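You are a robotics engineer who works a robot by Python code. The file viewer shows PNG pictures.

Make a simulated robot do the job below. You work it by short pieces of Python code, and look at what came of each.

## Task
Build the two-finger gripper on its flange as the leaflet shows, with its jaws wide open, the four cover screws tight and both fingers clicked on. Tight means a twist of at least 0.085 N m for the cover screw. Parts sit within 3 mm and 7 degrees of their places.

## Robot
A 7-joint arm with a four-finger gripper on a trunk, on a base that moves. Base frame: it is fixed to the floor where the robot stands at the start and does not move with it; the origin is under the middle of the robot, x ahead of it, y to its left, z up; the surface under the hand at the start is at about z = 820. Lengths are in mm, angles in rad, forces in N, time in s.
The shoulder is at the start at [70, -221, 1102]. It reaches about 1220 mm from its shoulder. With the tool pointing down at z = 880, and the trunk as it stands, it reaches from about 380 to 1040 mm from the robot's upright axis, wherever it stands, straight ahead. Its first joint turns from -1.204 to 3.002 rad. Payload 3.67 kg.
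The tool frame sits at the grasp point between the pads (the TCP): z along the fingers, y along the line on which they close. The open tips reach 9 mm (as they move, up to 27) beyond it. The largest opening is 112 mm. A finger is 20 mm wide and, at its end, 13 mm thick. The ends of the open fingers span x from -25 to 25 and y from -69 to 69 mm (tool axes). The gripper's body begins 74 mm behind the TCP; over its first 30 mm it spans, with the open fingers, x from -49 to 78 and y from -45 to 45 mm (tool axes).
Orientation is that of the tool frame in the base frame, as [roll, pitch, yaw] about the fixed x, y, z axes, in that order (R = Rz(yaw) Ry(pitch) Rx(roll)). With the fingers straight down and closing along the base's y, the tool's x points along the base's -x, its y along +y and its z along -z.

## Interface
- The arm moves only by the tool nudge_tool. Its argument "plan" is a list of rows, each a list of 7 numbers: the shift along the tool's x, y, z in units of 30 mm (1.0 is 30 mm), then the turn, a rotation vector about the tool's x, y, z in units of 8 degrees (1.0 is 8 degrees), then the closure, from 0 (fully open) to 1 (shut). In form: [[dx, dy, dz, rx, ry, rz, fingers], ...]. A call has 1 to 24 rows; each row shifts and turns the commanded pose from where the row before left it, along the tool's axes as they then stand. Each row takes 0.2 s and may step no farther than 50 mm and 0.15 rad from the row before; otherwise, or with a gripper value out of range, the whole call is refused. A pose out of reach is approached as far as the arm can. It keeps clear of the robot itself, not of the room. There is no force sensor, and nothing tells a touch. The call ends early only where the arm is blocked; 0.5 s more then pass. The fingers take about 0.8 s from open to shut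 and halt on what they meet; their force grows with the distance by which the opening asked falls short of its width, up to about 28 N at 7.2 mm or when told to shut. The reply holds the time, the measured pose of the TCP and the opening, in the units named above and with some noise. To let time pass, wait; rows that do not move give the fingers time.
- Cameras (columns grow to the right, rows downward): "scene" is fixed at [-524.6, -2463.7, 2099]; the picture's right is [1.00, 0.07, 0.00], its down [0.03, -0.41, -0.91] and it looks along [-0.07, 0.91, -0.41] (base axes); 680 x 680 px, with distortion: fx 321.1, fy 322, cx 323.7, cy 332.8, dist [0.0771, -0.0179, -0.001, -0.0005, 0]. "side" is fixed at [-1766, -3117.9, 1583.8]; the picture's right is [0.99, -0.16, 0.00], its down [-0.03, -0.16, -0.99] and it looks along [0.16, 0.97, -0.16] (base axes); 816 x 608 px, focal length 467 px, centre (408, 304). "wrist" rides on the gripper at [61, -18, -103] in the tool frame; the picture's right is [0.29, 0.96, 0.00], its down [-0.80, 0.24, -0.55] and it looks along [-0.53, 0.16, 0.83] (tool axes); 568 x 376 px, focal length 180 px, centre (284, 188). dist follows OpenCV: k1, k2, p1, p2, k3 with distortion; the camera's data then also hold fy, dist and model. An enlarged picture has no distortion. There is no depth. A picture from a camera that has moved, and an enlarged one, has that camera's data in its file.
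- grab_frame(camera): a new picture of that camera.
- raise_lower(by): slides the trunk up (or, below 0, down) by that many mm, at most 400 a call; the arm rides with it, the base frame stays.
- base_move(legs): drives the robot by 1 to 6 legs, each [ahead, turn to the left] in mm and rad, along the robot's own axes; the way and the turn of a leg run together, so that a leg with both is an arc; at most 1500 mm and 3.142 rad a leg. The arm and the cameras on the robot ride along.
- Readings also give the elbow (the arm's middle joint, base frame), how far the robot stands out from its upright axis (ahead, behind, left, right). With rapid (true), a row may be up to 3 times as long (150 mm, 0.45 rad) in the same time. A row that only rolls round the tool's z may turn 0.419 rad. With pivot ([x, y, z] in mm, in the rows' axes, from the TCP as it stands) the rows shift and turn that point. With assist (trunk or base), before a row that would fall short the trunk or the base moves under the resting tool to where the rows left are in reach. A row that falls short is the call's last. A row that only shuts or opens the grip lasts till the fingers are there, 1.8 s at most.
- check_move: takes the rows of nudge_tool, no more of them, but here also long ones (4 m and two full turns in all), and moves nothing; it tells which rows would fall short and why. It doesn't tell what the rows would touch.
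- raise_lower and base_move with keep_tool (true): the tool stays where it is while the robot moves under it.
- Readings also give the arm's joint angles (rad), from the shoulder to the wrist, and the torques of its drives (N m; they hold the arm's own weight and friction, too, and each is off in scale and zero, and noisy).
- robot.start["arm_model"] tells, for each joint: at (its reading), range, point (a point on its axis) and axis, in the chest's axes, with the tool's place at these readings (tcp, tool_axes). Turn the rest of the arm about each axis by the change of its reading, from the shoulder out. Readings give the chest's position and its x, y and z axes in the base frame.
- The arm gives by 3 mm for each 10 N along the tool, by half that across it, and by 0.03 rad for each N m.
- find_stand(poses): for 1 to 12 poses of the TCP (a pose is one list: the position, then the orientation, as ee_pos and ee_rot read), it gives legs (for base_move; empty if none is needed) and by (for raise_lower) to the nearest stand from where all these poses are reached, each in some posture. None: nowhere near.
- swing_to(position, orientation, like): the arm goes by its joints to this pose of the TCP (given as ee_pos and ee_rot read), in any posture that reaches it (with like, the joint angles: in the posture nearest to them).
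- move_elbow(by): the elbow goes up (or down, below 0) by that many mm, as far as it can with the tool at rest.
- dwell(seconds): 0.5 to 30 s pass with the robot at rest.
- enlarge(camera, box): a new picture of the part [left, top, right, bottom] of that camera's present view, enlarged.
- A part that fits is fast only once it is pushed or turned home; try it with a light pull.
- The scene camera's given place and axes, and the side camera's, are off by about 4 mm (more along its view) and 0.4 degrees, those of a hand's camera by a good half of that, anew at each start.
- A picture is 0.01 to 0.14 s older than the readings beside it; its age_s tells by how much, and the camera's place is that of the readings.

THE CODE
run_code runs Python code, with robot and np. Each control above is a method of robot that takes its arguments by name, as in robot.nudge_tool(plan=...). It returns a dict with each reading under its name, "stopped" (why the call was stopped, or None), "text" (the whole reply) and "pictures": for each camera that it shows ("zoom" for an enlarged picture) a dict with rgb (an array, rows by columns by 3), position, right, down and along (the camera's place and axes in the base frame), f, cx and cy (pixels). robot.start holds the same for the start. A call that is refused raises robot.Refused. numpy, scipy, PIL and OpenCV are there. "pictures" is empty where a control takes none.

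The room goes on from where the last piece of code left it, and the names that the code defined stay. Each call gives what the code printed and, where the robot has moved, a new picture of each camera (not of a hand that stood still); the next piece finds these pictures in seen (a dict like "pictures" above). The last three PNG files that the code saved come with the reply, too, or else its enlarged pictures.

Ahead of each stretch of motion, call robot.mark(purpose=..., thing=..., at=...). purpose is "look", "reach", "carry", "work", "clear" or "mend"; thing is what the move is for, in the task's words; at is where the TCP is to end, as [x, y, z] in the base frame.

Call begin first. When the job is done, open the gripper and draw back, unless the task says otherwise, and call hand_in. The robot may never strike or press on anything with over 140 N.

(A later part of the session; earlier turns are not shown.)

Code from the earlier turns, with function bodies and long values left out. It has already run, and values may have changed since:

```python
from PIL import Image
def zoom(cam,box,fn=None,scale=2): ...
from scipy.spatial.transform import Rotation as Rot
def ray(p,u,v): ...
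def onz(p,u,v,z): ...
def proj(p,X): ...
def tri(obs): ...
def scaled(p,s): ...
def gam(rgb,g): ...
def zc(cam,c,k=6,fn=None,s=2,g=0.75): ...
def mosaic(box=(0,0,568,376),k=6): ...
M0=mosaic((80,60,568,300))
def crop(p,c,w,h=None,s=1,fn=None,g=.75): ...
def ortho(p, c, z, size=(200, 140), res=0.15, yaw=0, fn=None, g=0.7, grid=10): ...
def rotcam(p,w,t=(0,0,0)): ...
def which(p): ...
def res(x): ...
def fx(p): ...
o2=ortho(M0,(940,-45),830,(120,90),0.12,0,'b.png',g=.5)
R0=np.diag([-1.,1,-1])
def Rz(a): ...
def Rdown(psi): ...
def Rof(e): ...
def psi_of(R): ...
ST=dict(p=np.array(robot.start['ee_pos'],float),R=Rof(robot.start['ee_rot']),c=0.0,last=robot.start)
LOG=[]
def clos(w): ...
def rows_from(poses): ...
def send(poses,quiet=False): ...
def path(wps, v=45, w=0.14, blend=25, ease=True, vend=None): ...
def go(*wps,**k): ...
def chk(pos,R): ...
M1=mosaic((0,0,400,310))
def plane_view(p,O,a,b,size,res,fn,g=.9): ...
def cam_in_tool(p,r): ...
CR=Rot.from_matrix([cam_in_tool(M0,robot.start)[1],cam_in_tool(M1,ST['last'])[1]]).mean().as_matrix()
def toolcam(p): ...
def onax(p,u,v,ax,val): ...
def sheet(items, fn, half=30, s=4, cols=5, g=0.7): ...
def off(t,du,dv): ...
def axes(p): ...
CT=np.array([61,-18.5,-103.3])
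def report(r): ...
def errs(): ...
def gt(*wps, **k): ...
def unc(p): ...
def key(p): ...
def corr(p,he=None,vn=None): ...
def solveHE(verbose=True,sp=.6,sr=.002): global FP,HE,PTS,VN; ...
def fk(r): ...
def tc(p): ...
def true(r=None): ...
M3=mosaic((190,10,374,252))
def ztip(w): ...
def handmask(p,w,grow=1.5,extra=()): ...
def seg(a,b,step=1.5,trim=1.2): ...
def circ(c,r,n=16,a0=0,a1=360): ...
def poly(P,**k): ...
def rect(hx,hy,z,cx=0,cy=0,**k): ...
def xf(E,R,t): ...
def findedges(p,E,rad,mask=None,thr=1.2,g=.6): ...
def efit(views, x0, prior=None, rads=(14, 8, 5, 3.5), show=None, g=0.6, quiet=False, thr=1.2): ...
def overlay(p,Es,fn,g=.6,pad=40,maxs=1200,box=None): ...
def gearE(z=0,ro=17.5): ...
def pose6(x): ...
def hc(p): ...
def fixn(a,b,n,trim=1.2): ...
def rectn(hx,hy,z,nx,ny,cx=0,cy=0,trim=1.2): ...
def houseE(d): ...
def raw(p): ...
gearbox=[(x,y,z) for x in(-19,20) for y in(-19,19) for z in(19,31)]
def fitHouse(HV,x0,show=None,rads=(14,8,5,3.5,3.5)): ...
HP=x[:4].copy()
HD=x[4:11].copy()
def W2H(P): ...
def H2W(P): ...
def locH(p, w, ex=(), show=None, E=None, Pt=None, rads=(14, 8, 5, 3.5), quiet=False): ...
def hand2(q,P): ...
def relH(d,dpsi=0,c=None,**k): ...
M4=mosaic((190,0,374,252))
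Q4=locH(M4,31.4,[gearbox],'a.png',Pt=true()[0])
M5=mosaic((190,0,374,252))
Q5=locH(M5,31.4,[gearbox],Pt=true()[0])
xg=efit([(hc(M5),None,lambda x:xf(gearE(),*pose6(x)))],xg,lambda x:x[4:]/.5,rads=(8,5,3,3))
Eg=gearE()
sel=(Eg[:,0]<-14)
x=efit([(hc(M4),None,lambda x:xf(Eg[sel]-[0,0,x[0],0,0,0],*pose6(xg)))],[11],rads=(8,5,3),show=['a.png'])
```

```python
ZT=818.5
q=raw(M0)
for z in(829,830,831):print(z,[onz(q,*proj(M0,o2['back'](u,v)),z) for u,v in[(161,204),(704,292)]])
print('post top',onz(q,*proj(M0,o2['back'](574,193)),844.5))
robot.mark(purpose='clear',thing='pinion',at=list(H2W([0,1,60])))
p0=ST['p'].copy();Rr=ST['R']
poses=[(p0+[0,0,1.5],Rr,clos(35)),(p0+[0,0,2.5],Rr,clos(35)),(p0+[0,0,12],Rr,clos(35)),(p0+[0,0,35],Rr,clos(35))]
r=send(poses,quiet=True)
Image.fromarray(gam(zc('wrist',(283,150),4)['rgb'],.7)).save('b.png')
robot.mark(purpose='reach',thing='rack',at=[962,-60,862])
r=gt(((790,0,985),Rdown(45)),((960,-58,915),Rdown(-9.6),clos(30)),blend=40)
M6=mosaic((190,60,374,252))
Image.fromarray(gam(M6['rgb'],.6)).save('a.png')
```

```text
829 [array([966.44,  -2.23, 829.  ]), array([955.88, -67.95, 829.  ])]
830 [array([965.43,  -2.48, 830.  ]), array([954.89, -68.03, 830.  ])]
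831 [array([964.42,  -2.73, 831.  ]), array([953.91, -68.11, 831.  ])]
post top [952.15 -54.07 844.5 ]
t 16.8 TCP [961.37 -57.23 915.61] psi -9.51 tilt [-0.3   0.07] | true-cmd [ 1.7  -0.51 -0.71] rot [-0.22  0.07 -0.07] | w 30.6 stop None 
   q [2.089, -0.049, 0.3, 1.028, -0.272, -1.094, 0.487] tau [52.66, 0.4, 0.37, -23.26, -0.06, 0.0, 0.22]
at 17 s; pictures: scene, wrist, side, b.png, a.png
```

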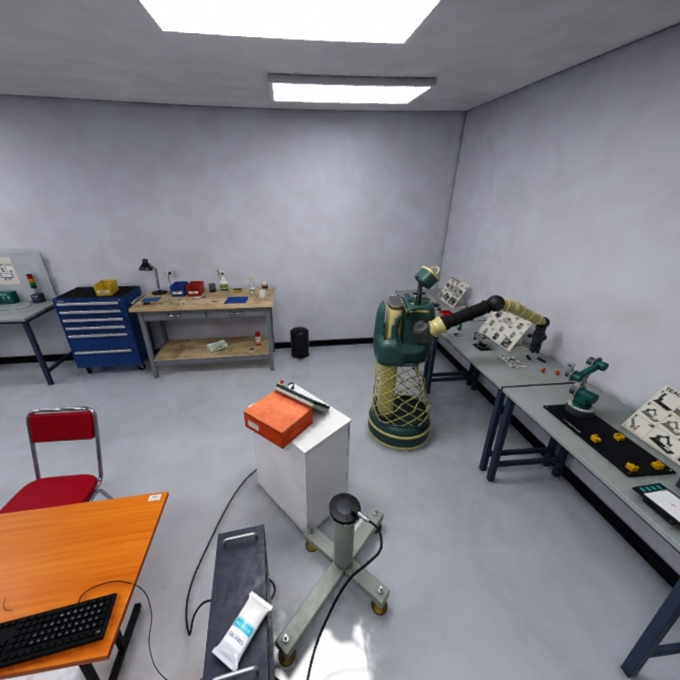

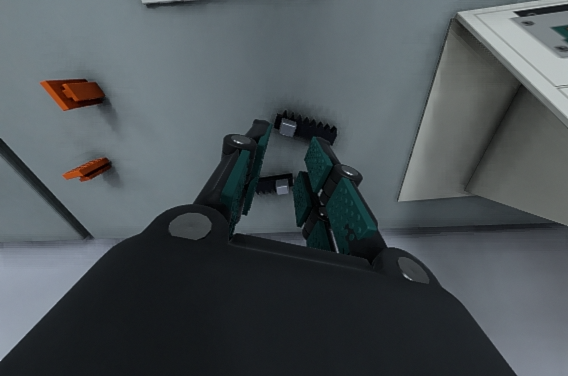

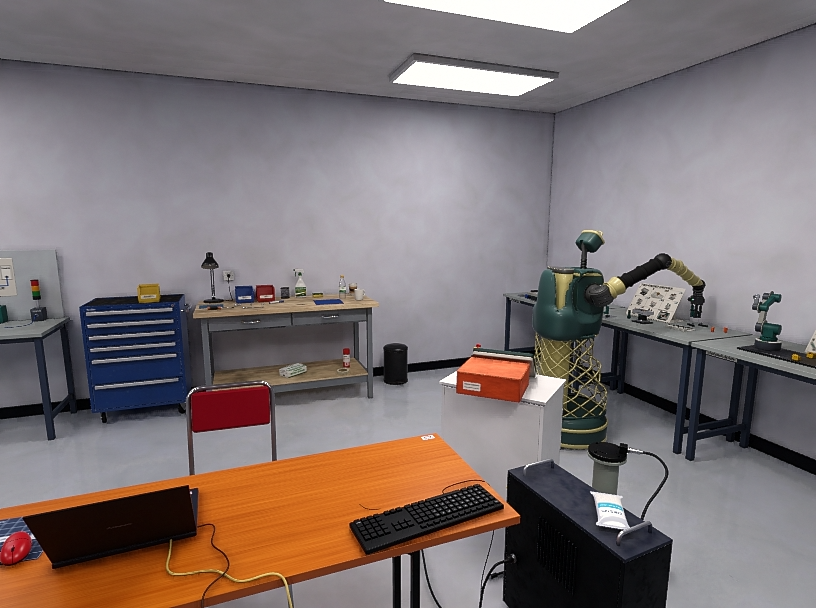

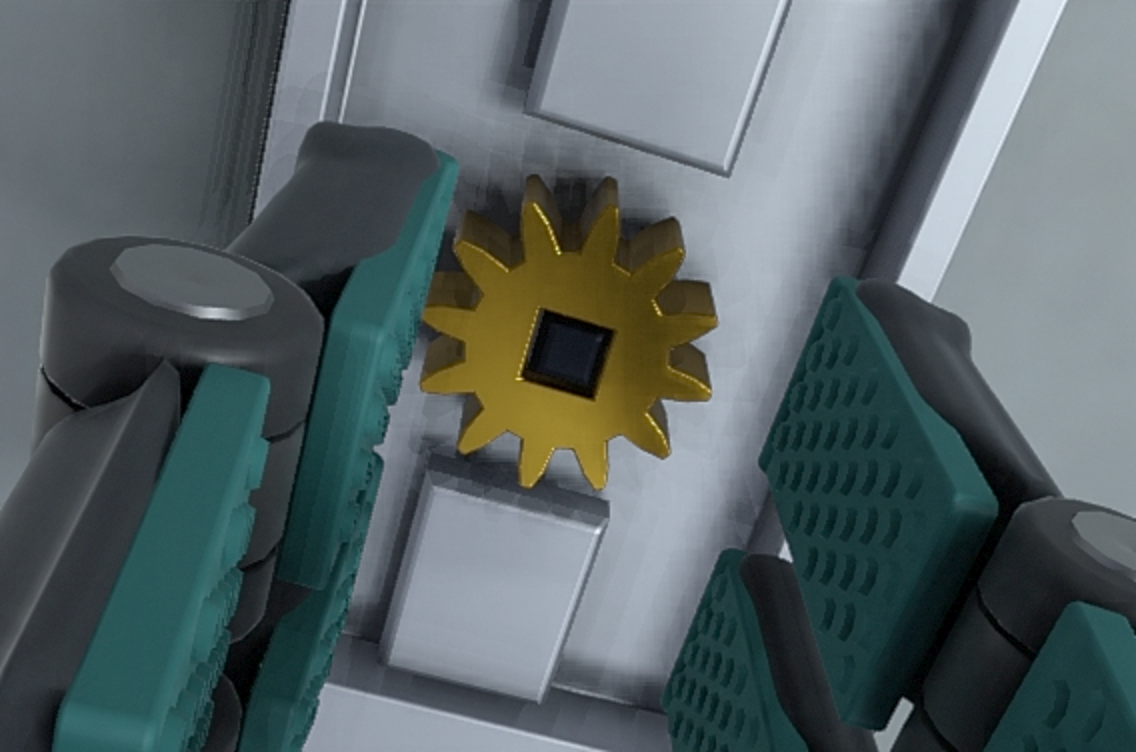

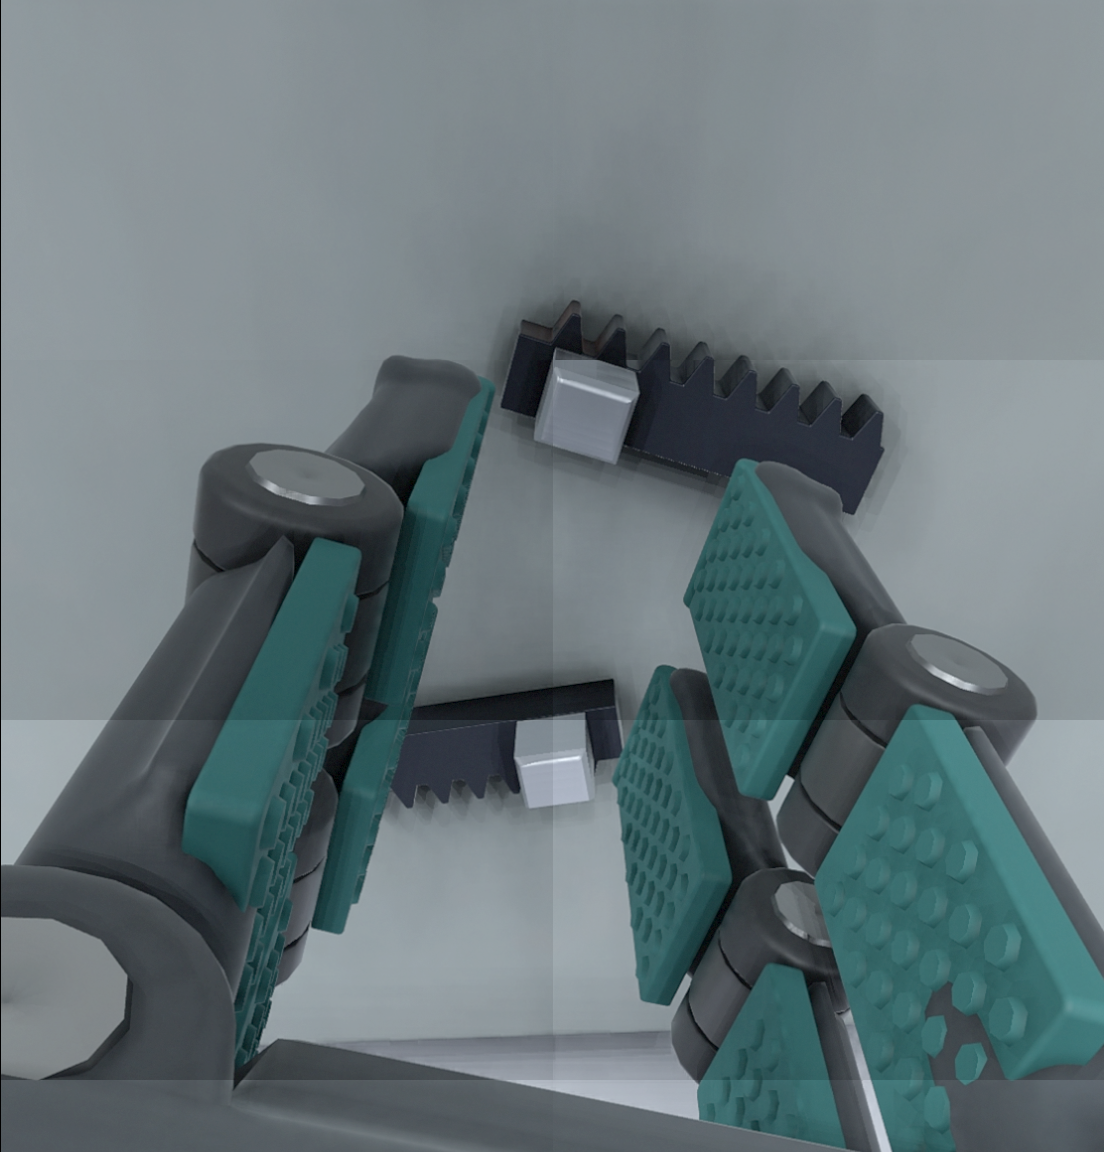

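```python
def wc(p,Pt=None):
    q=raw(p);Pt=true()[0] if Pt is None else Pt
    q['position']=q['position']+Pt-q['Pt'];q['Pt']=Pt;return q
C6=wc(M6);MP=wc(mosaic((30,65,125,190)))
C0=wc(M0,np.array([630.1,-81.9,1115.8]))
o=ortho(C6,(950,-33),830.1,(80,40),0.06,np.radians(-9.3),'a.png',g=.45,grid=5)
ob=ortho(C0,(950,-33),830.1,(80,40),0.06,np.radians(-9.3),'b.png',g=.45,grid=5)
Image.fromarray(gam(MP['rgb'],.7)).resize((855,1125),Image.BICUBIC).save('c.png')
```

```text
at 17 s; pictures: a.png, b.png, c.png
```

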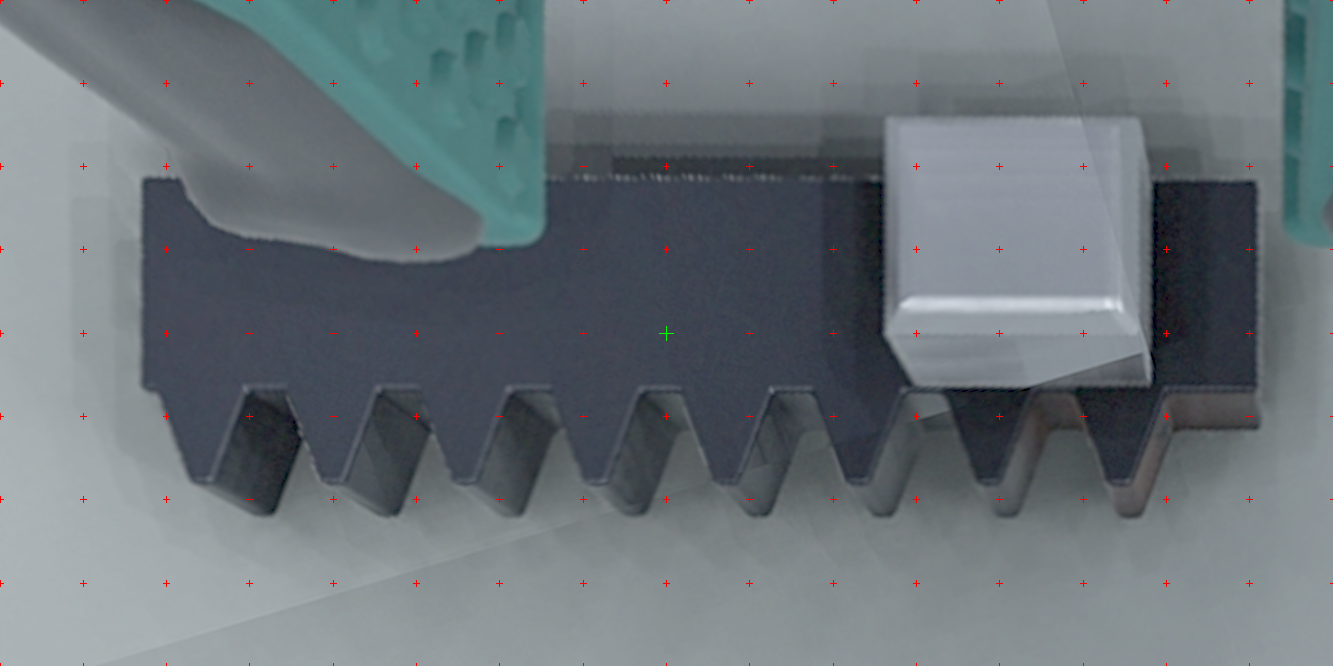

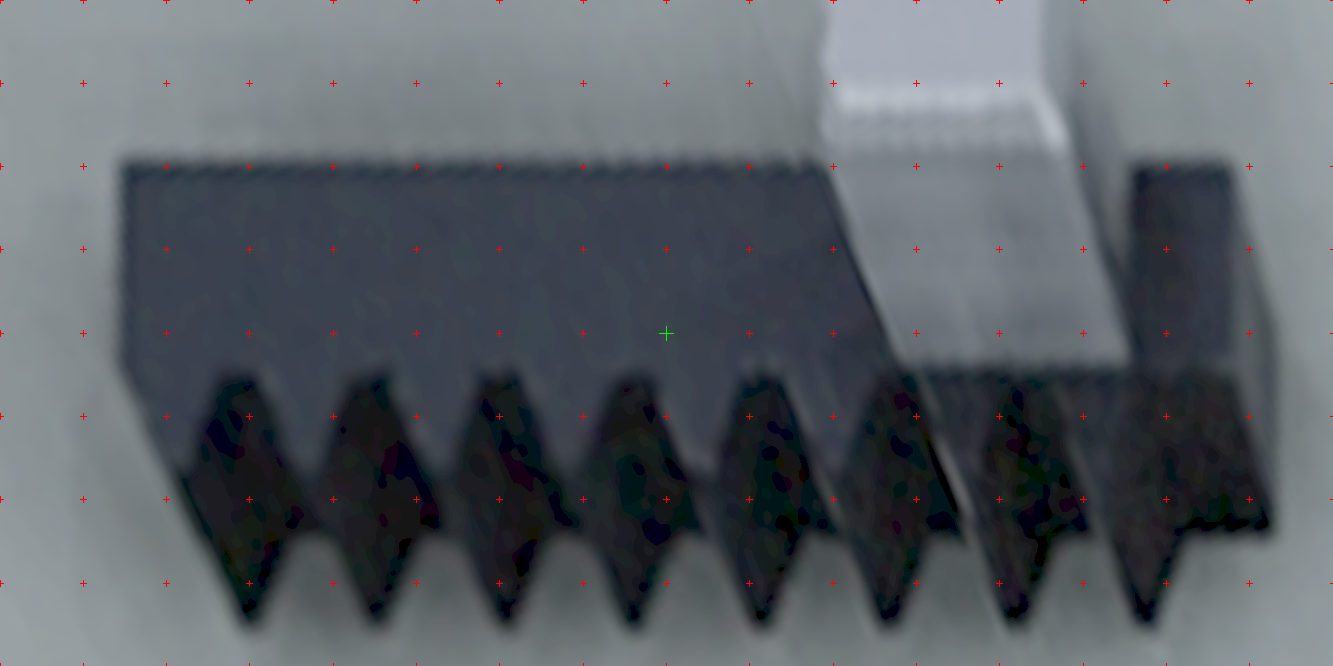

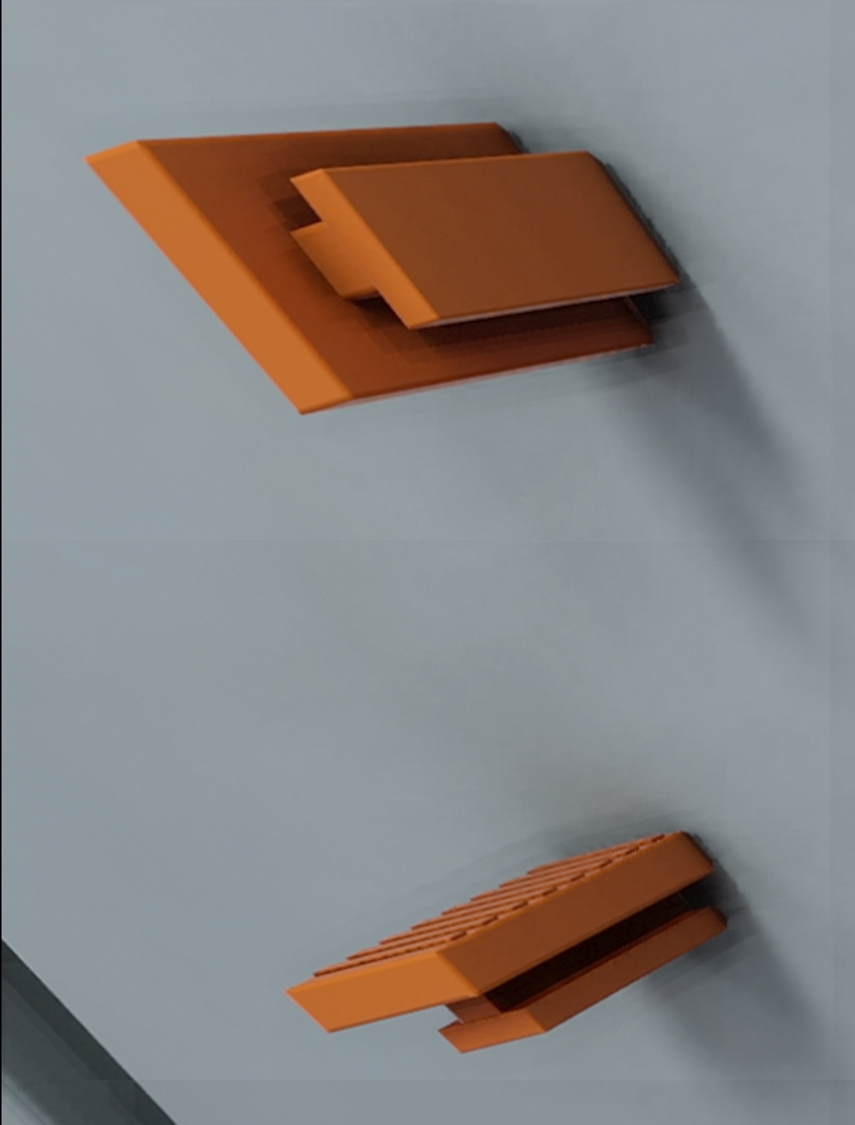

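```python
def rackE(top=True,bottom=True):
    E=[]
    T=[49.55-7.854*k for k in range(8)]
    for z in([0] if top else [])+([-11.5] if bottom else []):
        for y in T:
            E+=[fixn((-6.25,y+2.62,z),(-12.0,y+.55,z),5,.6),fixn((-6.25,y-2.62,z),(-12.0,y-.55,z),5,.6),fixn((-12,y-.5,z),(-12,y+.5,z),2,.25)]
            E+=[fixn((-6.25,y-2.62,z),(-6.25,y-5.2,z),2,.6)]
    E+=[fixn((6.25,9,0),(6.25,53.1,0),24),fixn((-6.25,53.1,0),(6.25,53.1,0),10),fixn((-6.25,-13.65,0),(6.25,-13.65,0),10)]
    return np.vstack(E)
P=o['back'](1030,283)
xr=efit([(C6,handmask(M6,30.6),lambda x:xf(rackE(),*pose6(x)))],[*P[:2],830.4,-9.4,0,0],lambda x:np.r_[x[4:]/.05],rads=(6,4,3,3),show=['a.png'],g=.45)
print(xr)
P2=onz(C6,554,776,846);print('post2',P2,onz(C6,420,707,818.8),onz(C6,613,680,818.8))
tgt=xr[:3]+Rz(xr[3])@[15,0,0];tgt[2]=xr[2]+4+26.4;print(tgt)
robot.mark(purpose='reach',thing='rack',at=list(tgt))
e,E=errs()
poses=path([(tgt-e+[0,0,22],E.T@Rdown(xr[3]),clos(26)),(tgt-e,None,clos(25))],v=22,blend=10)
poses+=[(poses[-1][0],poses[-1][1],1.0)]
r=send(poses)
M7=mosaic((240,90,424,212))
Image.fromarray(gam(M7['rgb'],.55)).save('b.png')
```

```text
edges [224] med 0.54 in 0.86
[949.06 -54.99 830.59  -9.39  -0.01   0.01]
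post2 [1017.94  -51.92  846.  ] [1022.18  -81.01  818.8 ] [1010.15  -40.61  818.8 ]
[963.86 -57.43 860.99]
t 18.6 TCP [963.52 -58.21 860.32] psi -9.55 tilt [ 0.19 -0.22] | true-cmd [ 1.36 -1.29 -1.39] rot [-0.03 -0.15 -0.24] | w 14.2 stop None 
   q [2.028, -0.051, 0.288, 1.028, -0.272, -1.026, 0.483] tau [53.14, 0.24, -0.18, -23.05, -0.06, -0.13, 0.2]
at 19 s; pictures: scene, wrist, side, a.png, b.png
```

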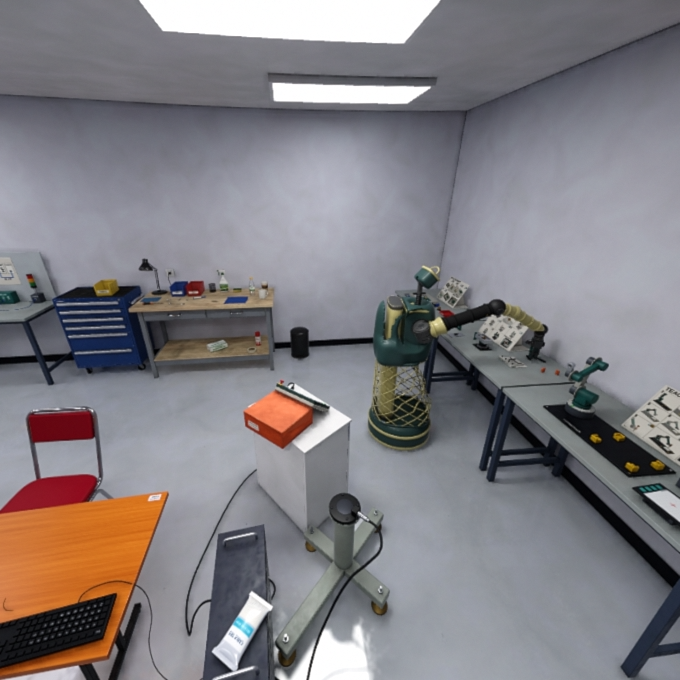

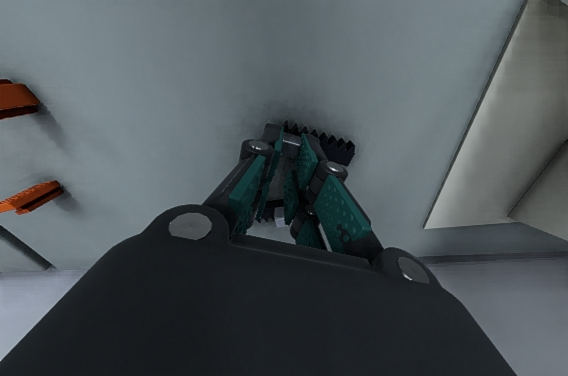

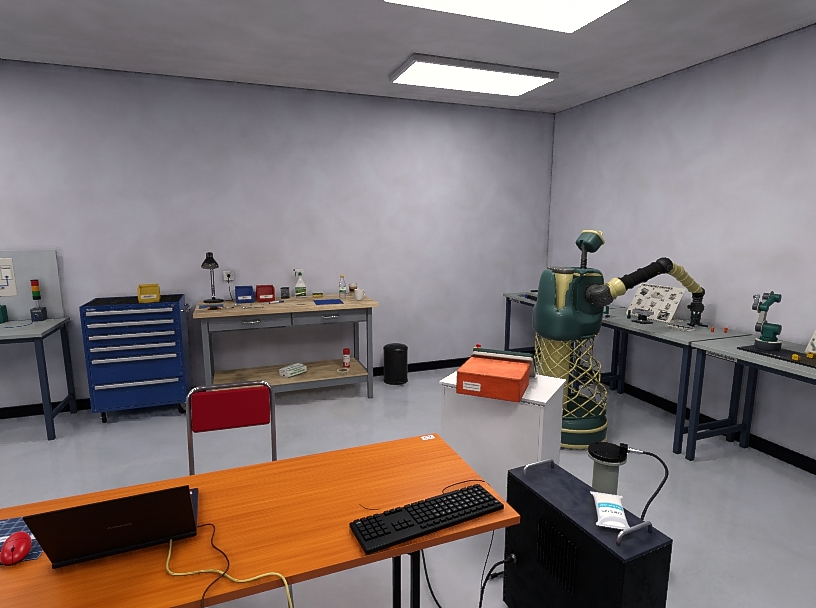

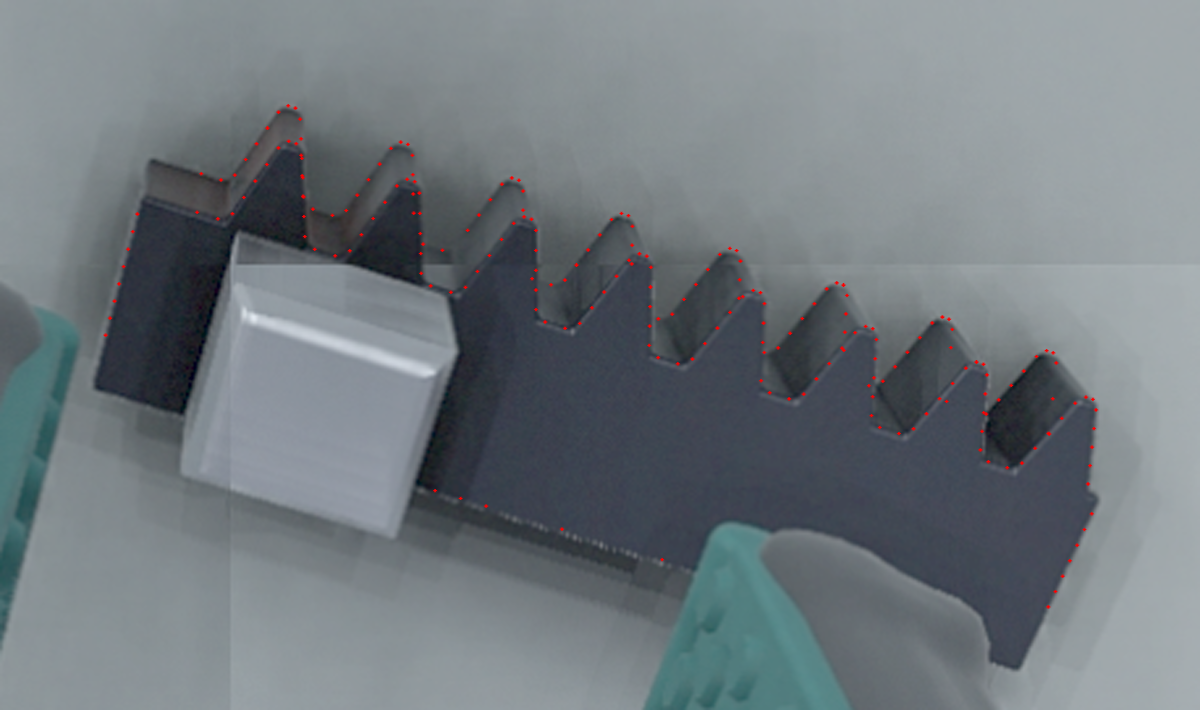

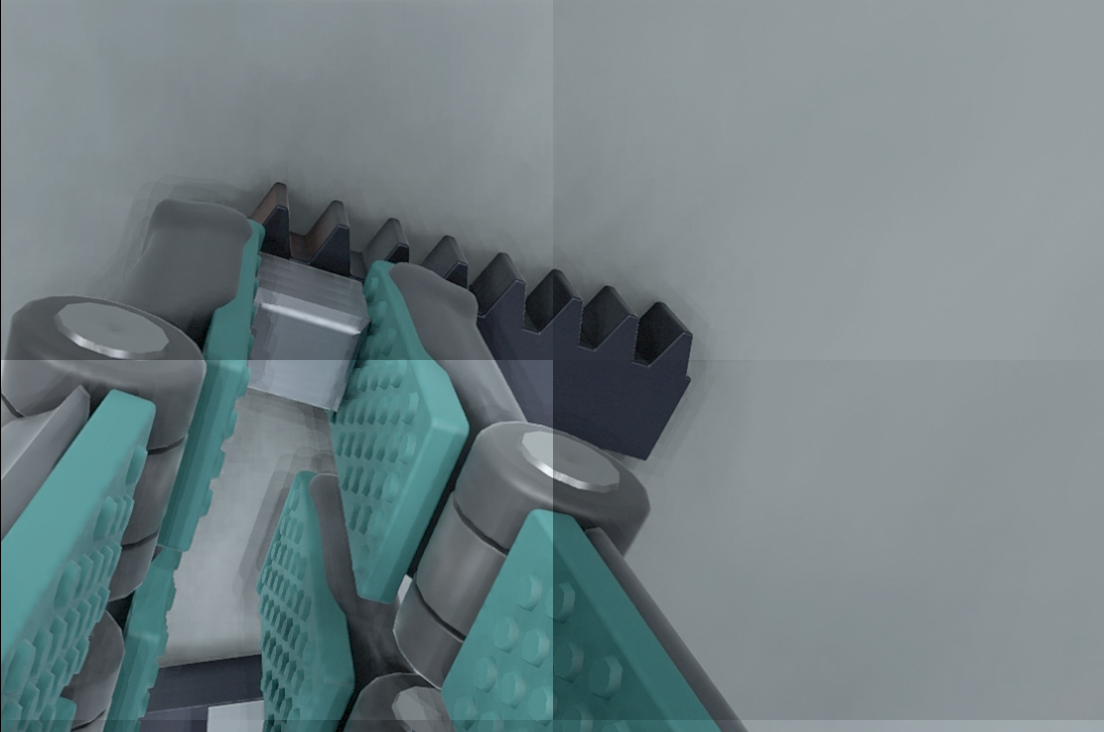

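```python
def fithand(p,w,E,x0,show=None,g=.45,rads=(12,8,5,3,3),tilt=.7,mask=True):
    return efit([(hc(p),handmask(p,w,.5) if mask is True else mask,lambda x:xf(E,*pose6(x)))],x0,lambda x:x[4:]/tilt,rads=rads,show=[show] if show else None,g=g)
def rackEvis(): # bottom edges only where they are seen from the camera's side
    E=rackE(False,True)[:-44];T=np.array([49.55-7.854*k for k in range(8)])
    return np.vstack([rackE(True,False),E[E[:,0]<-10]])
xh=fithand(M7,14.2,rackEvis(),[-14.6,0.3,-29.8,0,0,0]);print('rack in hand',xh)
tH=np.array([24.6,-37.7,15.5])-Rz(-xh[3])@xh[:3]
robot.mark(purpose='carry',thing='rack',at=list(H2W(tH-[0,0,16])))
p=true()[0];T=H2W(tH)
r=gt((p+[-5,0,60],),((800,20,985),Rdown(HP[3]-xh[3])),(T+[0,0,22],),(T,),blend=25)
M8=mosaic((200,0,476,242))
rackbox=[(x,y,z) for x in(6,29) for y in(-16,56) for z in(28,43)]
Q8=locH(M8,14.2,[rackbox],'a.png',Pt=true()[0])
xh=fithand(M8,14.2,rackEvis(),xh,'b.png');print('rack in hand',xh)
def partH(q,x):
    R,t=pose6(x);Rr=q['Rt']@R0@R;yaw=np.degrees(np.arctan2(Rr[1,0],Rr[0,0]))
    return np.r_[hand2(q,t),yaw,np.degrees(Rot.from_matrix(Rr@Rz(-yaw)).as_rotvec())[:2]]
print('rack in housing',partH(Q8,xh))
```

```text
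edges [146] med 0.64 in 0.8
rack in hand [-15.07   0.21 -29.34   0.1   -0.46  -0.28]
t 21.3 TCP [704.74 106.49 961.56] psi 10.62 tilt [-0.19  0.08] | true-cmd [-0.7   0.26 -1.61] rot [-0.22 -0.06 -0.16] | w 14.2 stop None 
   q [2.475, -0.152, 0.518, 1.688, -0.283, -0.824, 0.511] tau [38.5, 8.53, -0.22, -20.97, -0.11, 0.05, 0.19]
edges [233] med 0.49 in 0.85
corr [ 1.22 -0.05 -0.52  0.12  0.22  0.07] hand in housing [ 38.72 -35.78  43.92] psi 0.00 tilt [-0.1   0.31]
edges [138] med 0.52 in 0.84
rack in hand [-15.43   0.02 -29.25  -0.26  -0.16  -0.47]
rack in housing [ 23.14 -35.81  14.75  -0.25  -0.26  -0.16]
at 21 s; pictures: scene, wrist, side, a.png, b.png
```

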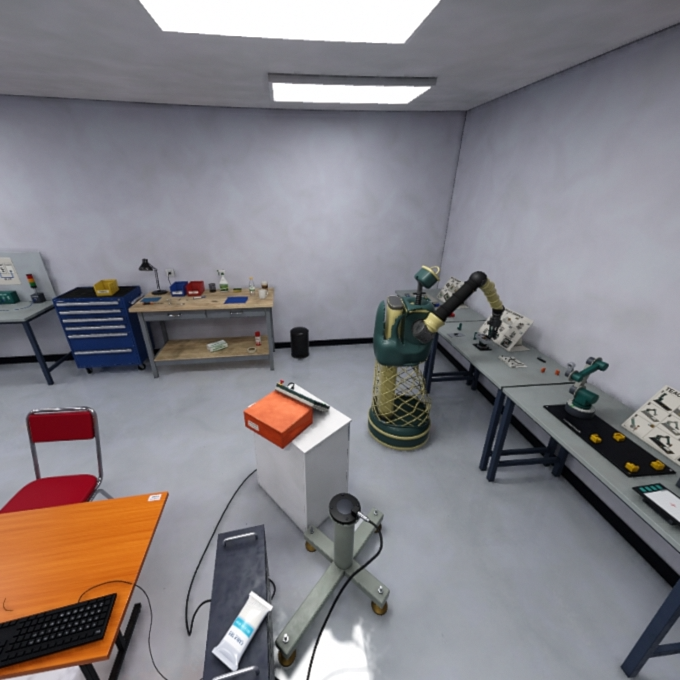

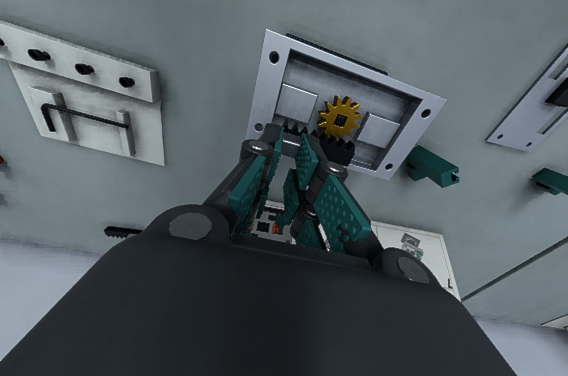

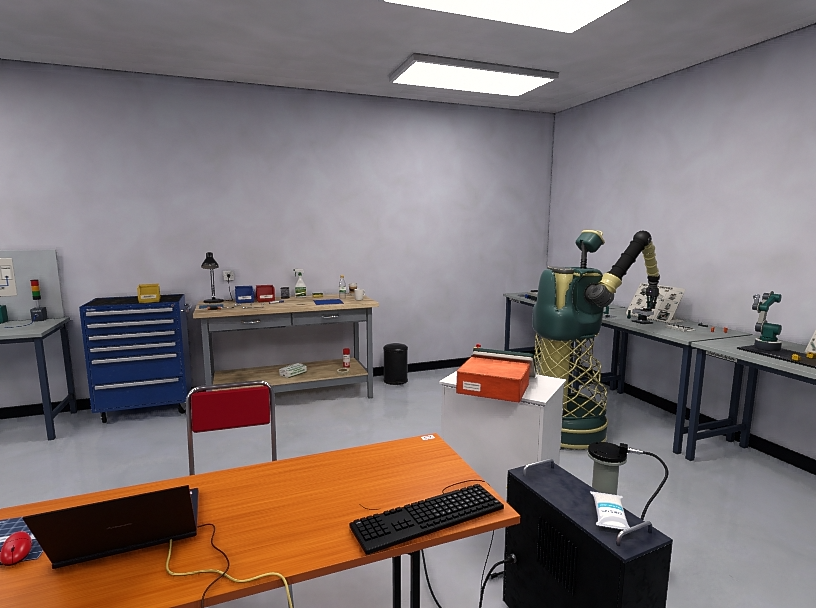

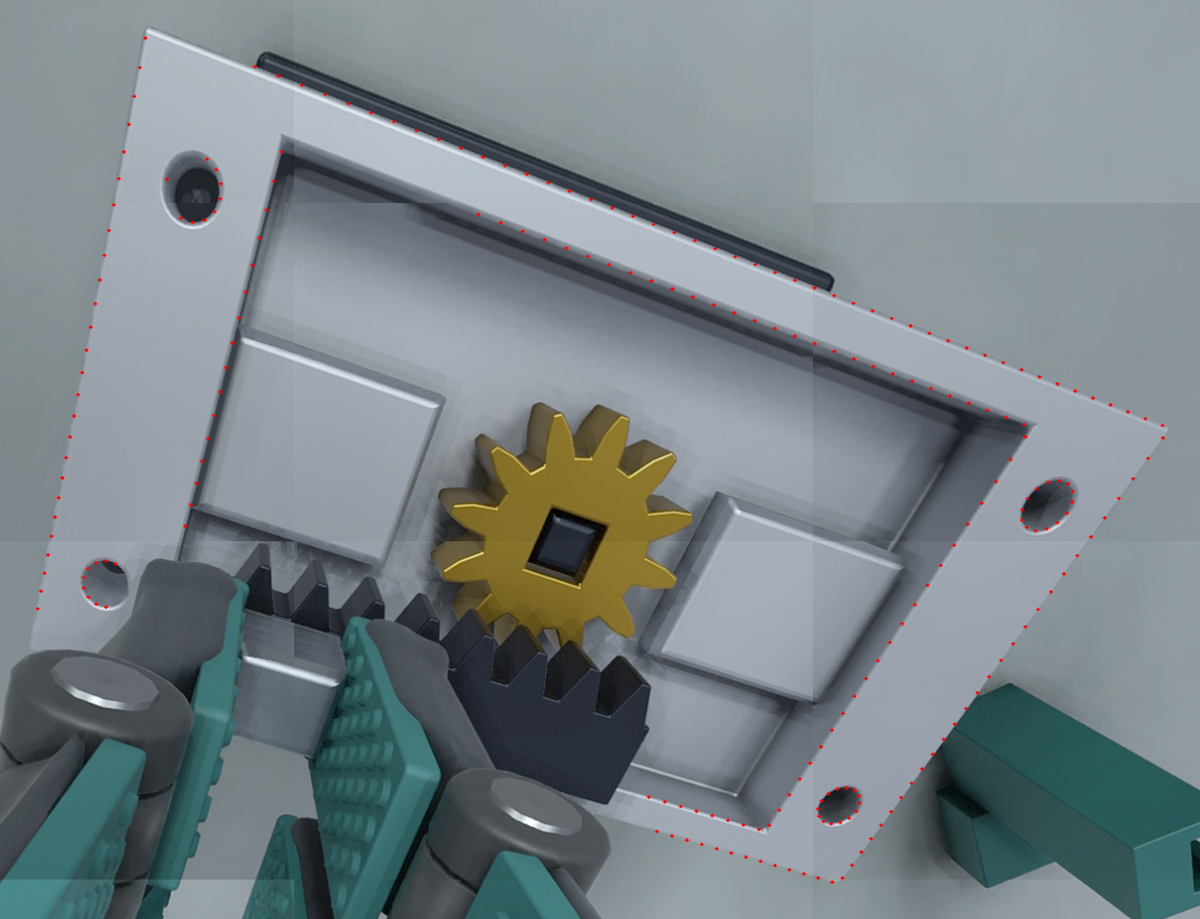

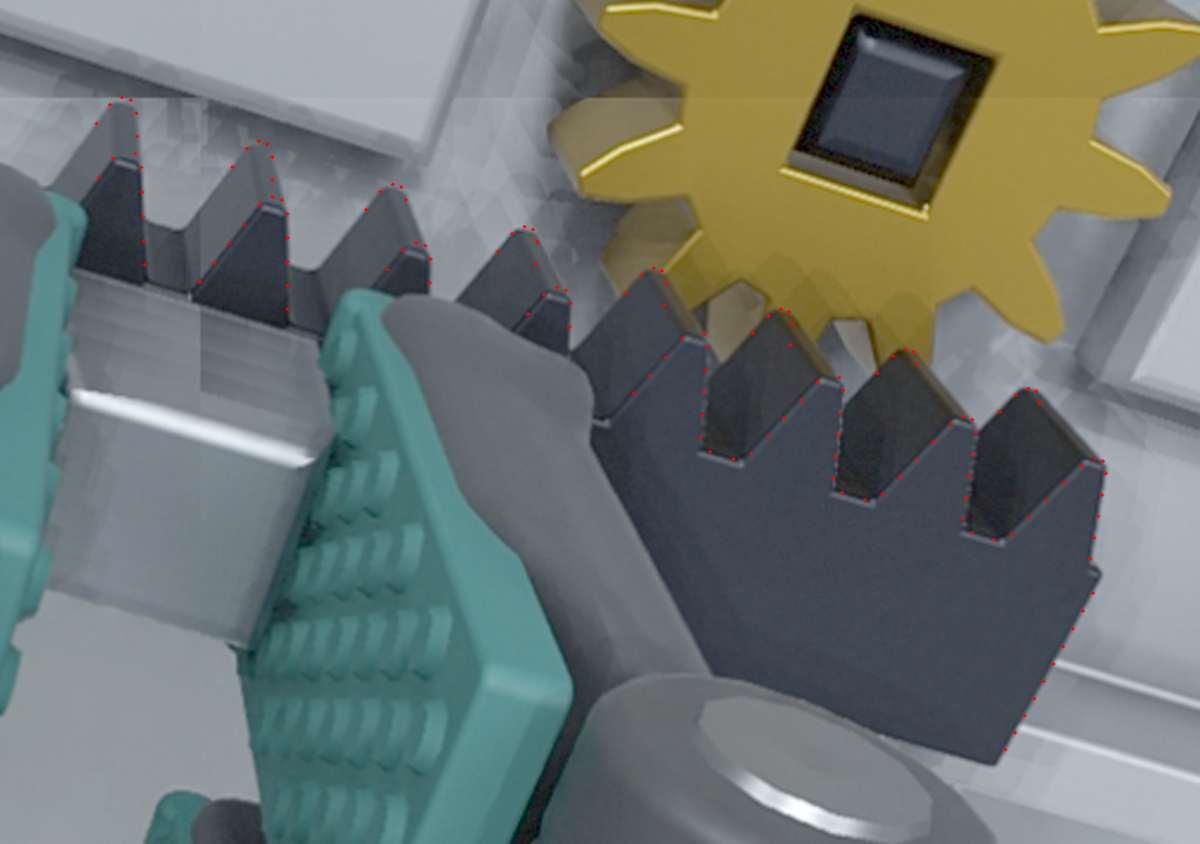

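```python
for i,L in enumerate(LOG):print(i,L.get('true',[None])[0],L['r']['time_s'])
def tp(t): return [L['true'][0] for L in LOG if 'true' in L and abs(L['r']['time_s']-t)<.06][0]
def tr(t): return [L['true'][1] for L in LOG if 'true' in L and abs(L['r']['time_s']-t)<.06][0]
HV=[(M0,111.9,(),np.array([630.1,-81.9,1115.8]),raw(M0)['Rt']),(M1,49.8,(),np.array([699.3,-1.0,964.6]),raw(M1)['Rt']),(M3,31.4,[gearbox],tp(8.9),tr(8.9)),(M4,31.4,[gearbox],tp(10.0),tr(10.0)),(M5,31.4,[gearbox],tp(11.4),tr(11.4)),(M8,14.2,[rackbox],tp(21.3),tr(21.3))]
def fitAll(HV,show=None,rads=(10,6,4,3.5)):
    views=[]
    for k,(p,w,ex,Pt,Rt) in enumerate(HV):
        q=dict(p);q['position']=np.zeros(3);q['right'],q['down'],q['along']=np.eye(3)
        def f(x,k=k,Pt=Pt,Rt=Rt):
            E=xf(houseE(x[4:11]),Rz(x[3]),x[:3]);he=x[11:17];n=x[18+6*k:24+6*k]
            R=Rot.from_rotvec(np.radians(n[3:])).as_matrix()@Rt
            c=Pt+n[:3]+R@(CT+he[:3]);Rc=R@Rot.from_rotvec(np.radians(he[3:])).as_matrix()@CR
            return xf(E,np.diag([1+x[17],1+x[17],1])@Rc.T,-np.diag([1+x[17],1+x[17],1])@Rc.T@c)
        views.append((q,handmask(p,w,2,ex),f))
    def prior(x):
        n=x[18:].reshape(-1,6);return np.r_[(n[:,:3]/.35).ravel(),(n[:,3:]/.08).ravel(),(x[11:14]-HE[:3])/[.5,.5,1],(x[14:17]-np.degrees(HE[3:]))/.2,x[17]/.002]*1.5
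    x=efit(views,np.r_[HP,HD,HE[:3],np.degrees(HE[3:]),0,np.zeros(6*len(HV))],prior,rads=rads,show=show)
    print('HP',x[:4],'HD',x[4:11],'HE',x[11:17],'df%',x[17]*100);print(x[18:].reshape(-1,6));return x
xa=fitAll(HV,[None,None,None,None,'b.png','a.png'])
```

```text
0 None 3.5
1 [699.23  -0.86 861.55] 5.3
2 [698.75   1.01 850.18] 6.9
3 [661.73 134.74 995.86] 8.9
4 [660.69 136.1  948.56] 10.0
5 [660.45 136.05 935.84] 11.4
6 None 12.7
7 [961.37 -57.23 915.61] 16.8
8 [963.52 -58.21 860.32] 18.6
9 [704.74 106.49 961.56] 21.3
edges [246, 49, 139, 139, 134, 236] med 0.21 in 0.94
HP [660.43 134.72 917.23  10.7 ] HD [36.78 69.7  31.59 52.08 24.05 61.    3.3 ] HE [-2.18  0.79 -1.59 -0.21 -0.05 -0.06] df% 0.3470721085172973
[[-0.12 -0.11 -0.04 -0.24  0.03 -0.  ]
 [ 0.02  0.13  0.14  0.01  0.   -0.  ]
 [ 0.02 -0.71 -0.14  0.01  0.   -0.01]
 [-0.14 -0.11  0.01  0.01  0.01 -0.02]
 [ 0.04  0.15  0.1   0.    0.01  0.02]
 [ 0.17  0.03 -0.71  0.    0.11  0.12]]
at 21 s; pictures: b.png, a.png
```

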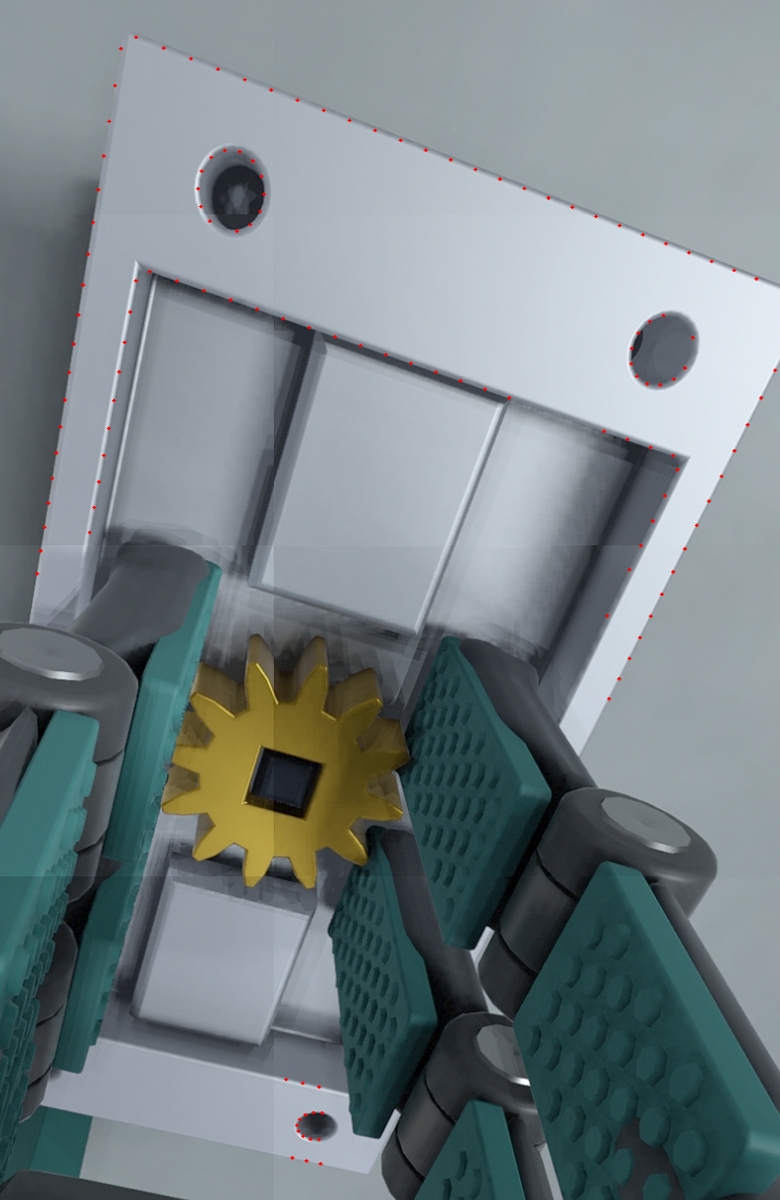

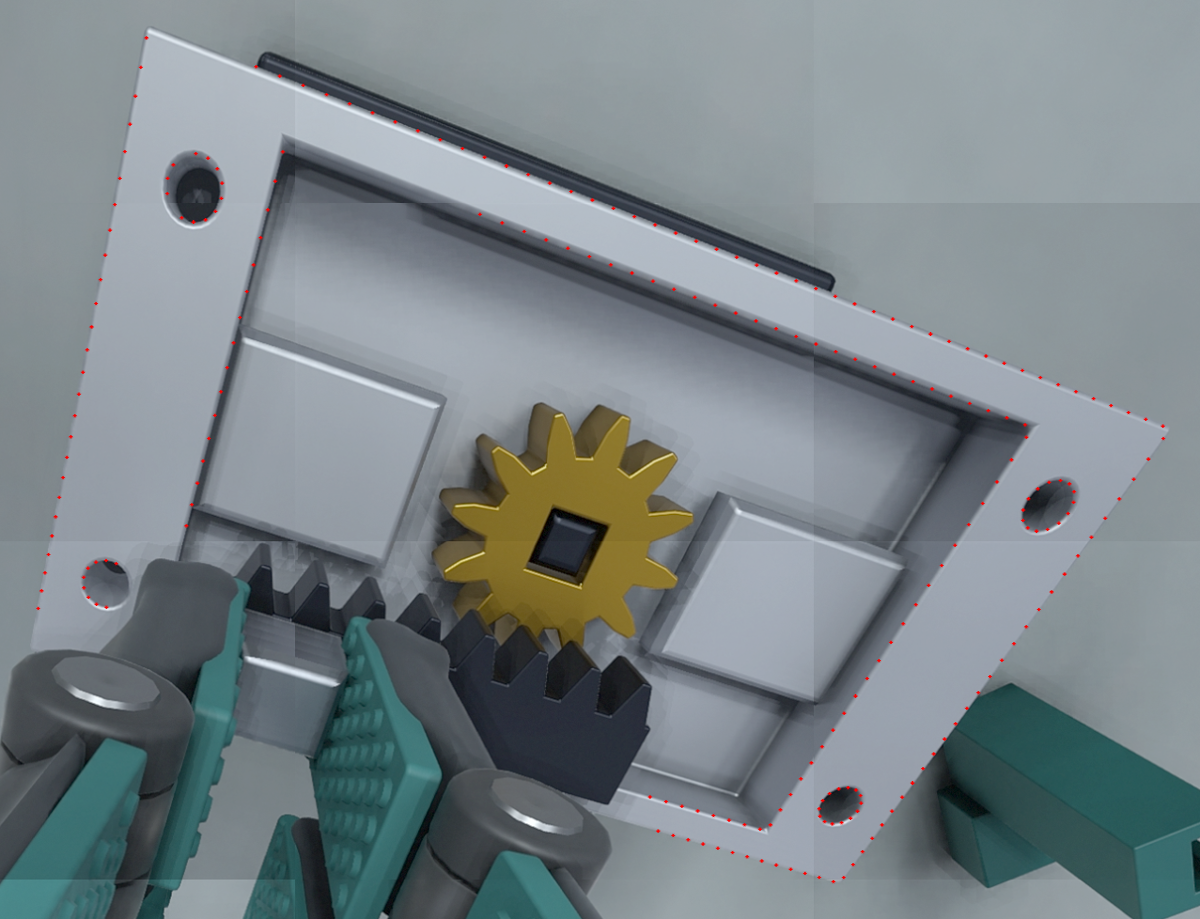

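```python
HP=xa[:4].copy();HD=xa[4:11].copy();HE=np.r_[xa[11:14],np.radians(xa[14:17])]
def locH(p,w,ex=(),show=None,E=None,Pt=None,rads=(14,8,5,3.5),quiet=False,Rt=None,sr=.12):
    q=raw(p);Rh=Rz(HP[3])
    if Pt is None: Pt,Rt=true()
    if Rt is not None:
        D=Rt@q['Rt'].T
        for k in('right','down','along','Rt'):q[k]=D@q[k]
        q['position']=q['Pt']+D@(q['position']-q['Pt'])
    q['position']=q['position']+Pt-q['Pt'];q['Pt']=Pt
    q['position']=W2H(q['position']);q['Pt']=W2H(q['Pt']);q['Rt']=Rh.T@q['Rt']
    for k in('right','down','along'):q[k]=Rh.T@q[k]
    c=q['position'].copy();E=houseE(HD) if E is None else E
    def f(x):
        Rn=Rot.from_rotvec(np.radians(x[3:])).as_matrix().T
        return xf(E,Rn,c-Rn@(c+x[:3]))
    x=efit([(q,handmask(p,w,2,ex),f)],np.zeros(6),lambda x:np.r_[x[:3]/.6,x[3:]/sr]*1.5,rads=rads,show=[show] if show else None,quiet=quiet)
    Rn=Rot.from_rotvec(np.radians(x[3:])).as_matrix()
    for k in('right','down','along','Rt'):q[k]=Rn@q[k]
    q['Pt']=c+x[:3]+Rn@(q['Pt']-c);q['position']=c+x[:3]
    if not quiet:print('corr',x,'hand in housing',q['Pt'],'psi %.2f'%psi_of(q['Rt']),'tilt',np.degrees(Rot.from_matrix(q['Rt']@Rdown(psi_of(q['Rt'])).T).as_rotvec())[:2])
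    return q
Q8=locH(M8,14.2,[rackbox])
xh=fithand(M8,14.2,rackEvis(),xh);print('rack in hand',xh,'in housing',partH(Q8,xh))
xG=efit([(Q8,handmask(M8,14.2,1,[rackbox]),lambda x:xf(gearE(),*pose6(x)))],[0,0,-.6,0,0,0],lambda x:x[4:]/.05,rads=(8,5,3,3));print('gear',xG)
o=ortho(Q8,(0,0),-6,(120,75),0.09,0,'a.png',grid=5)
o=ortho(Q8,(0,0),0,(120,75),0.09,0,'b.png',grid=5)
```

```text
edges [231] med 0.43 in 0.89
corr [ 0.74  0.03 -0.91 -0.02  0.15  0.11] hand in housing [ 38.74 -35.88  43.26] psi 0.03 tilt [-0.2   0.26]
edges [139] med 0.57 in 0.84
rack in hand [-15.34   0.3  -29.19  -0.23   0.04  -0.37] in housing [ 23.26 -35.69  14.15  -0.2   -0.16  -0.11]
edges [174] med 0.4 in 0.94
gear [ 0.44  0.54 -1.77 -0.04 -0.    0.  ]
at 21 s; pictures: a.png, b.png
```

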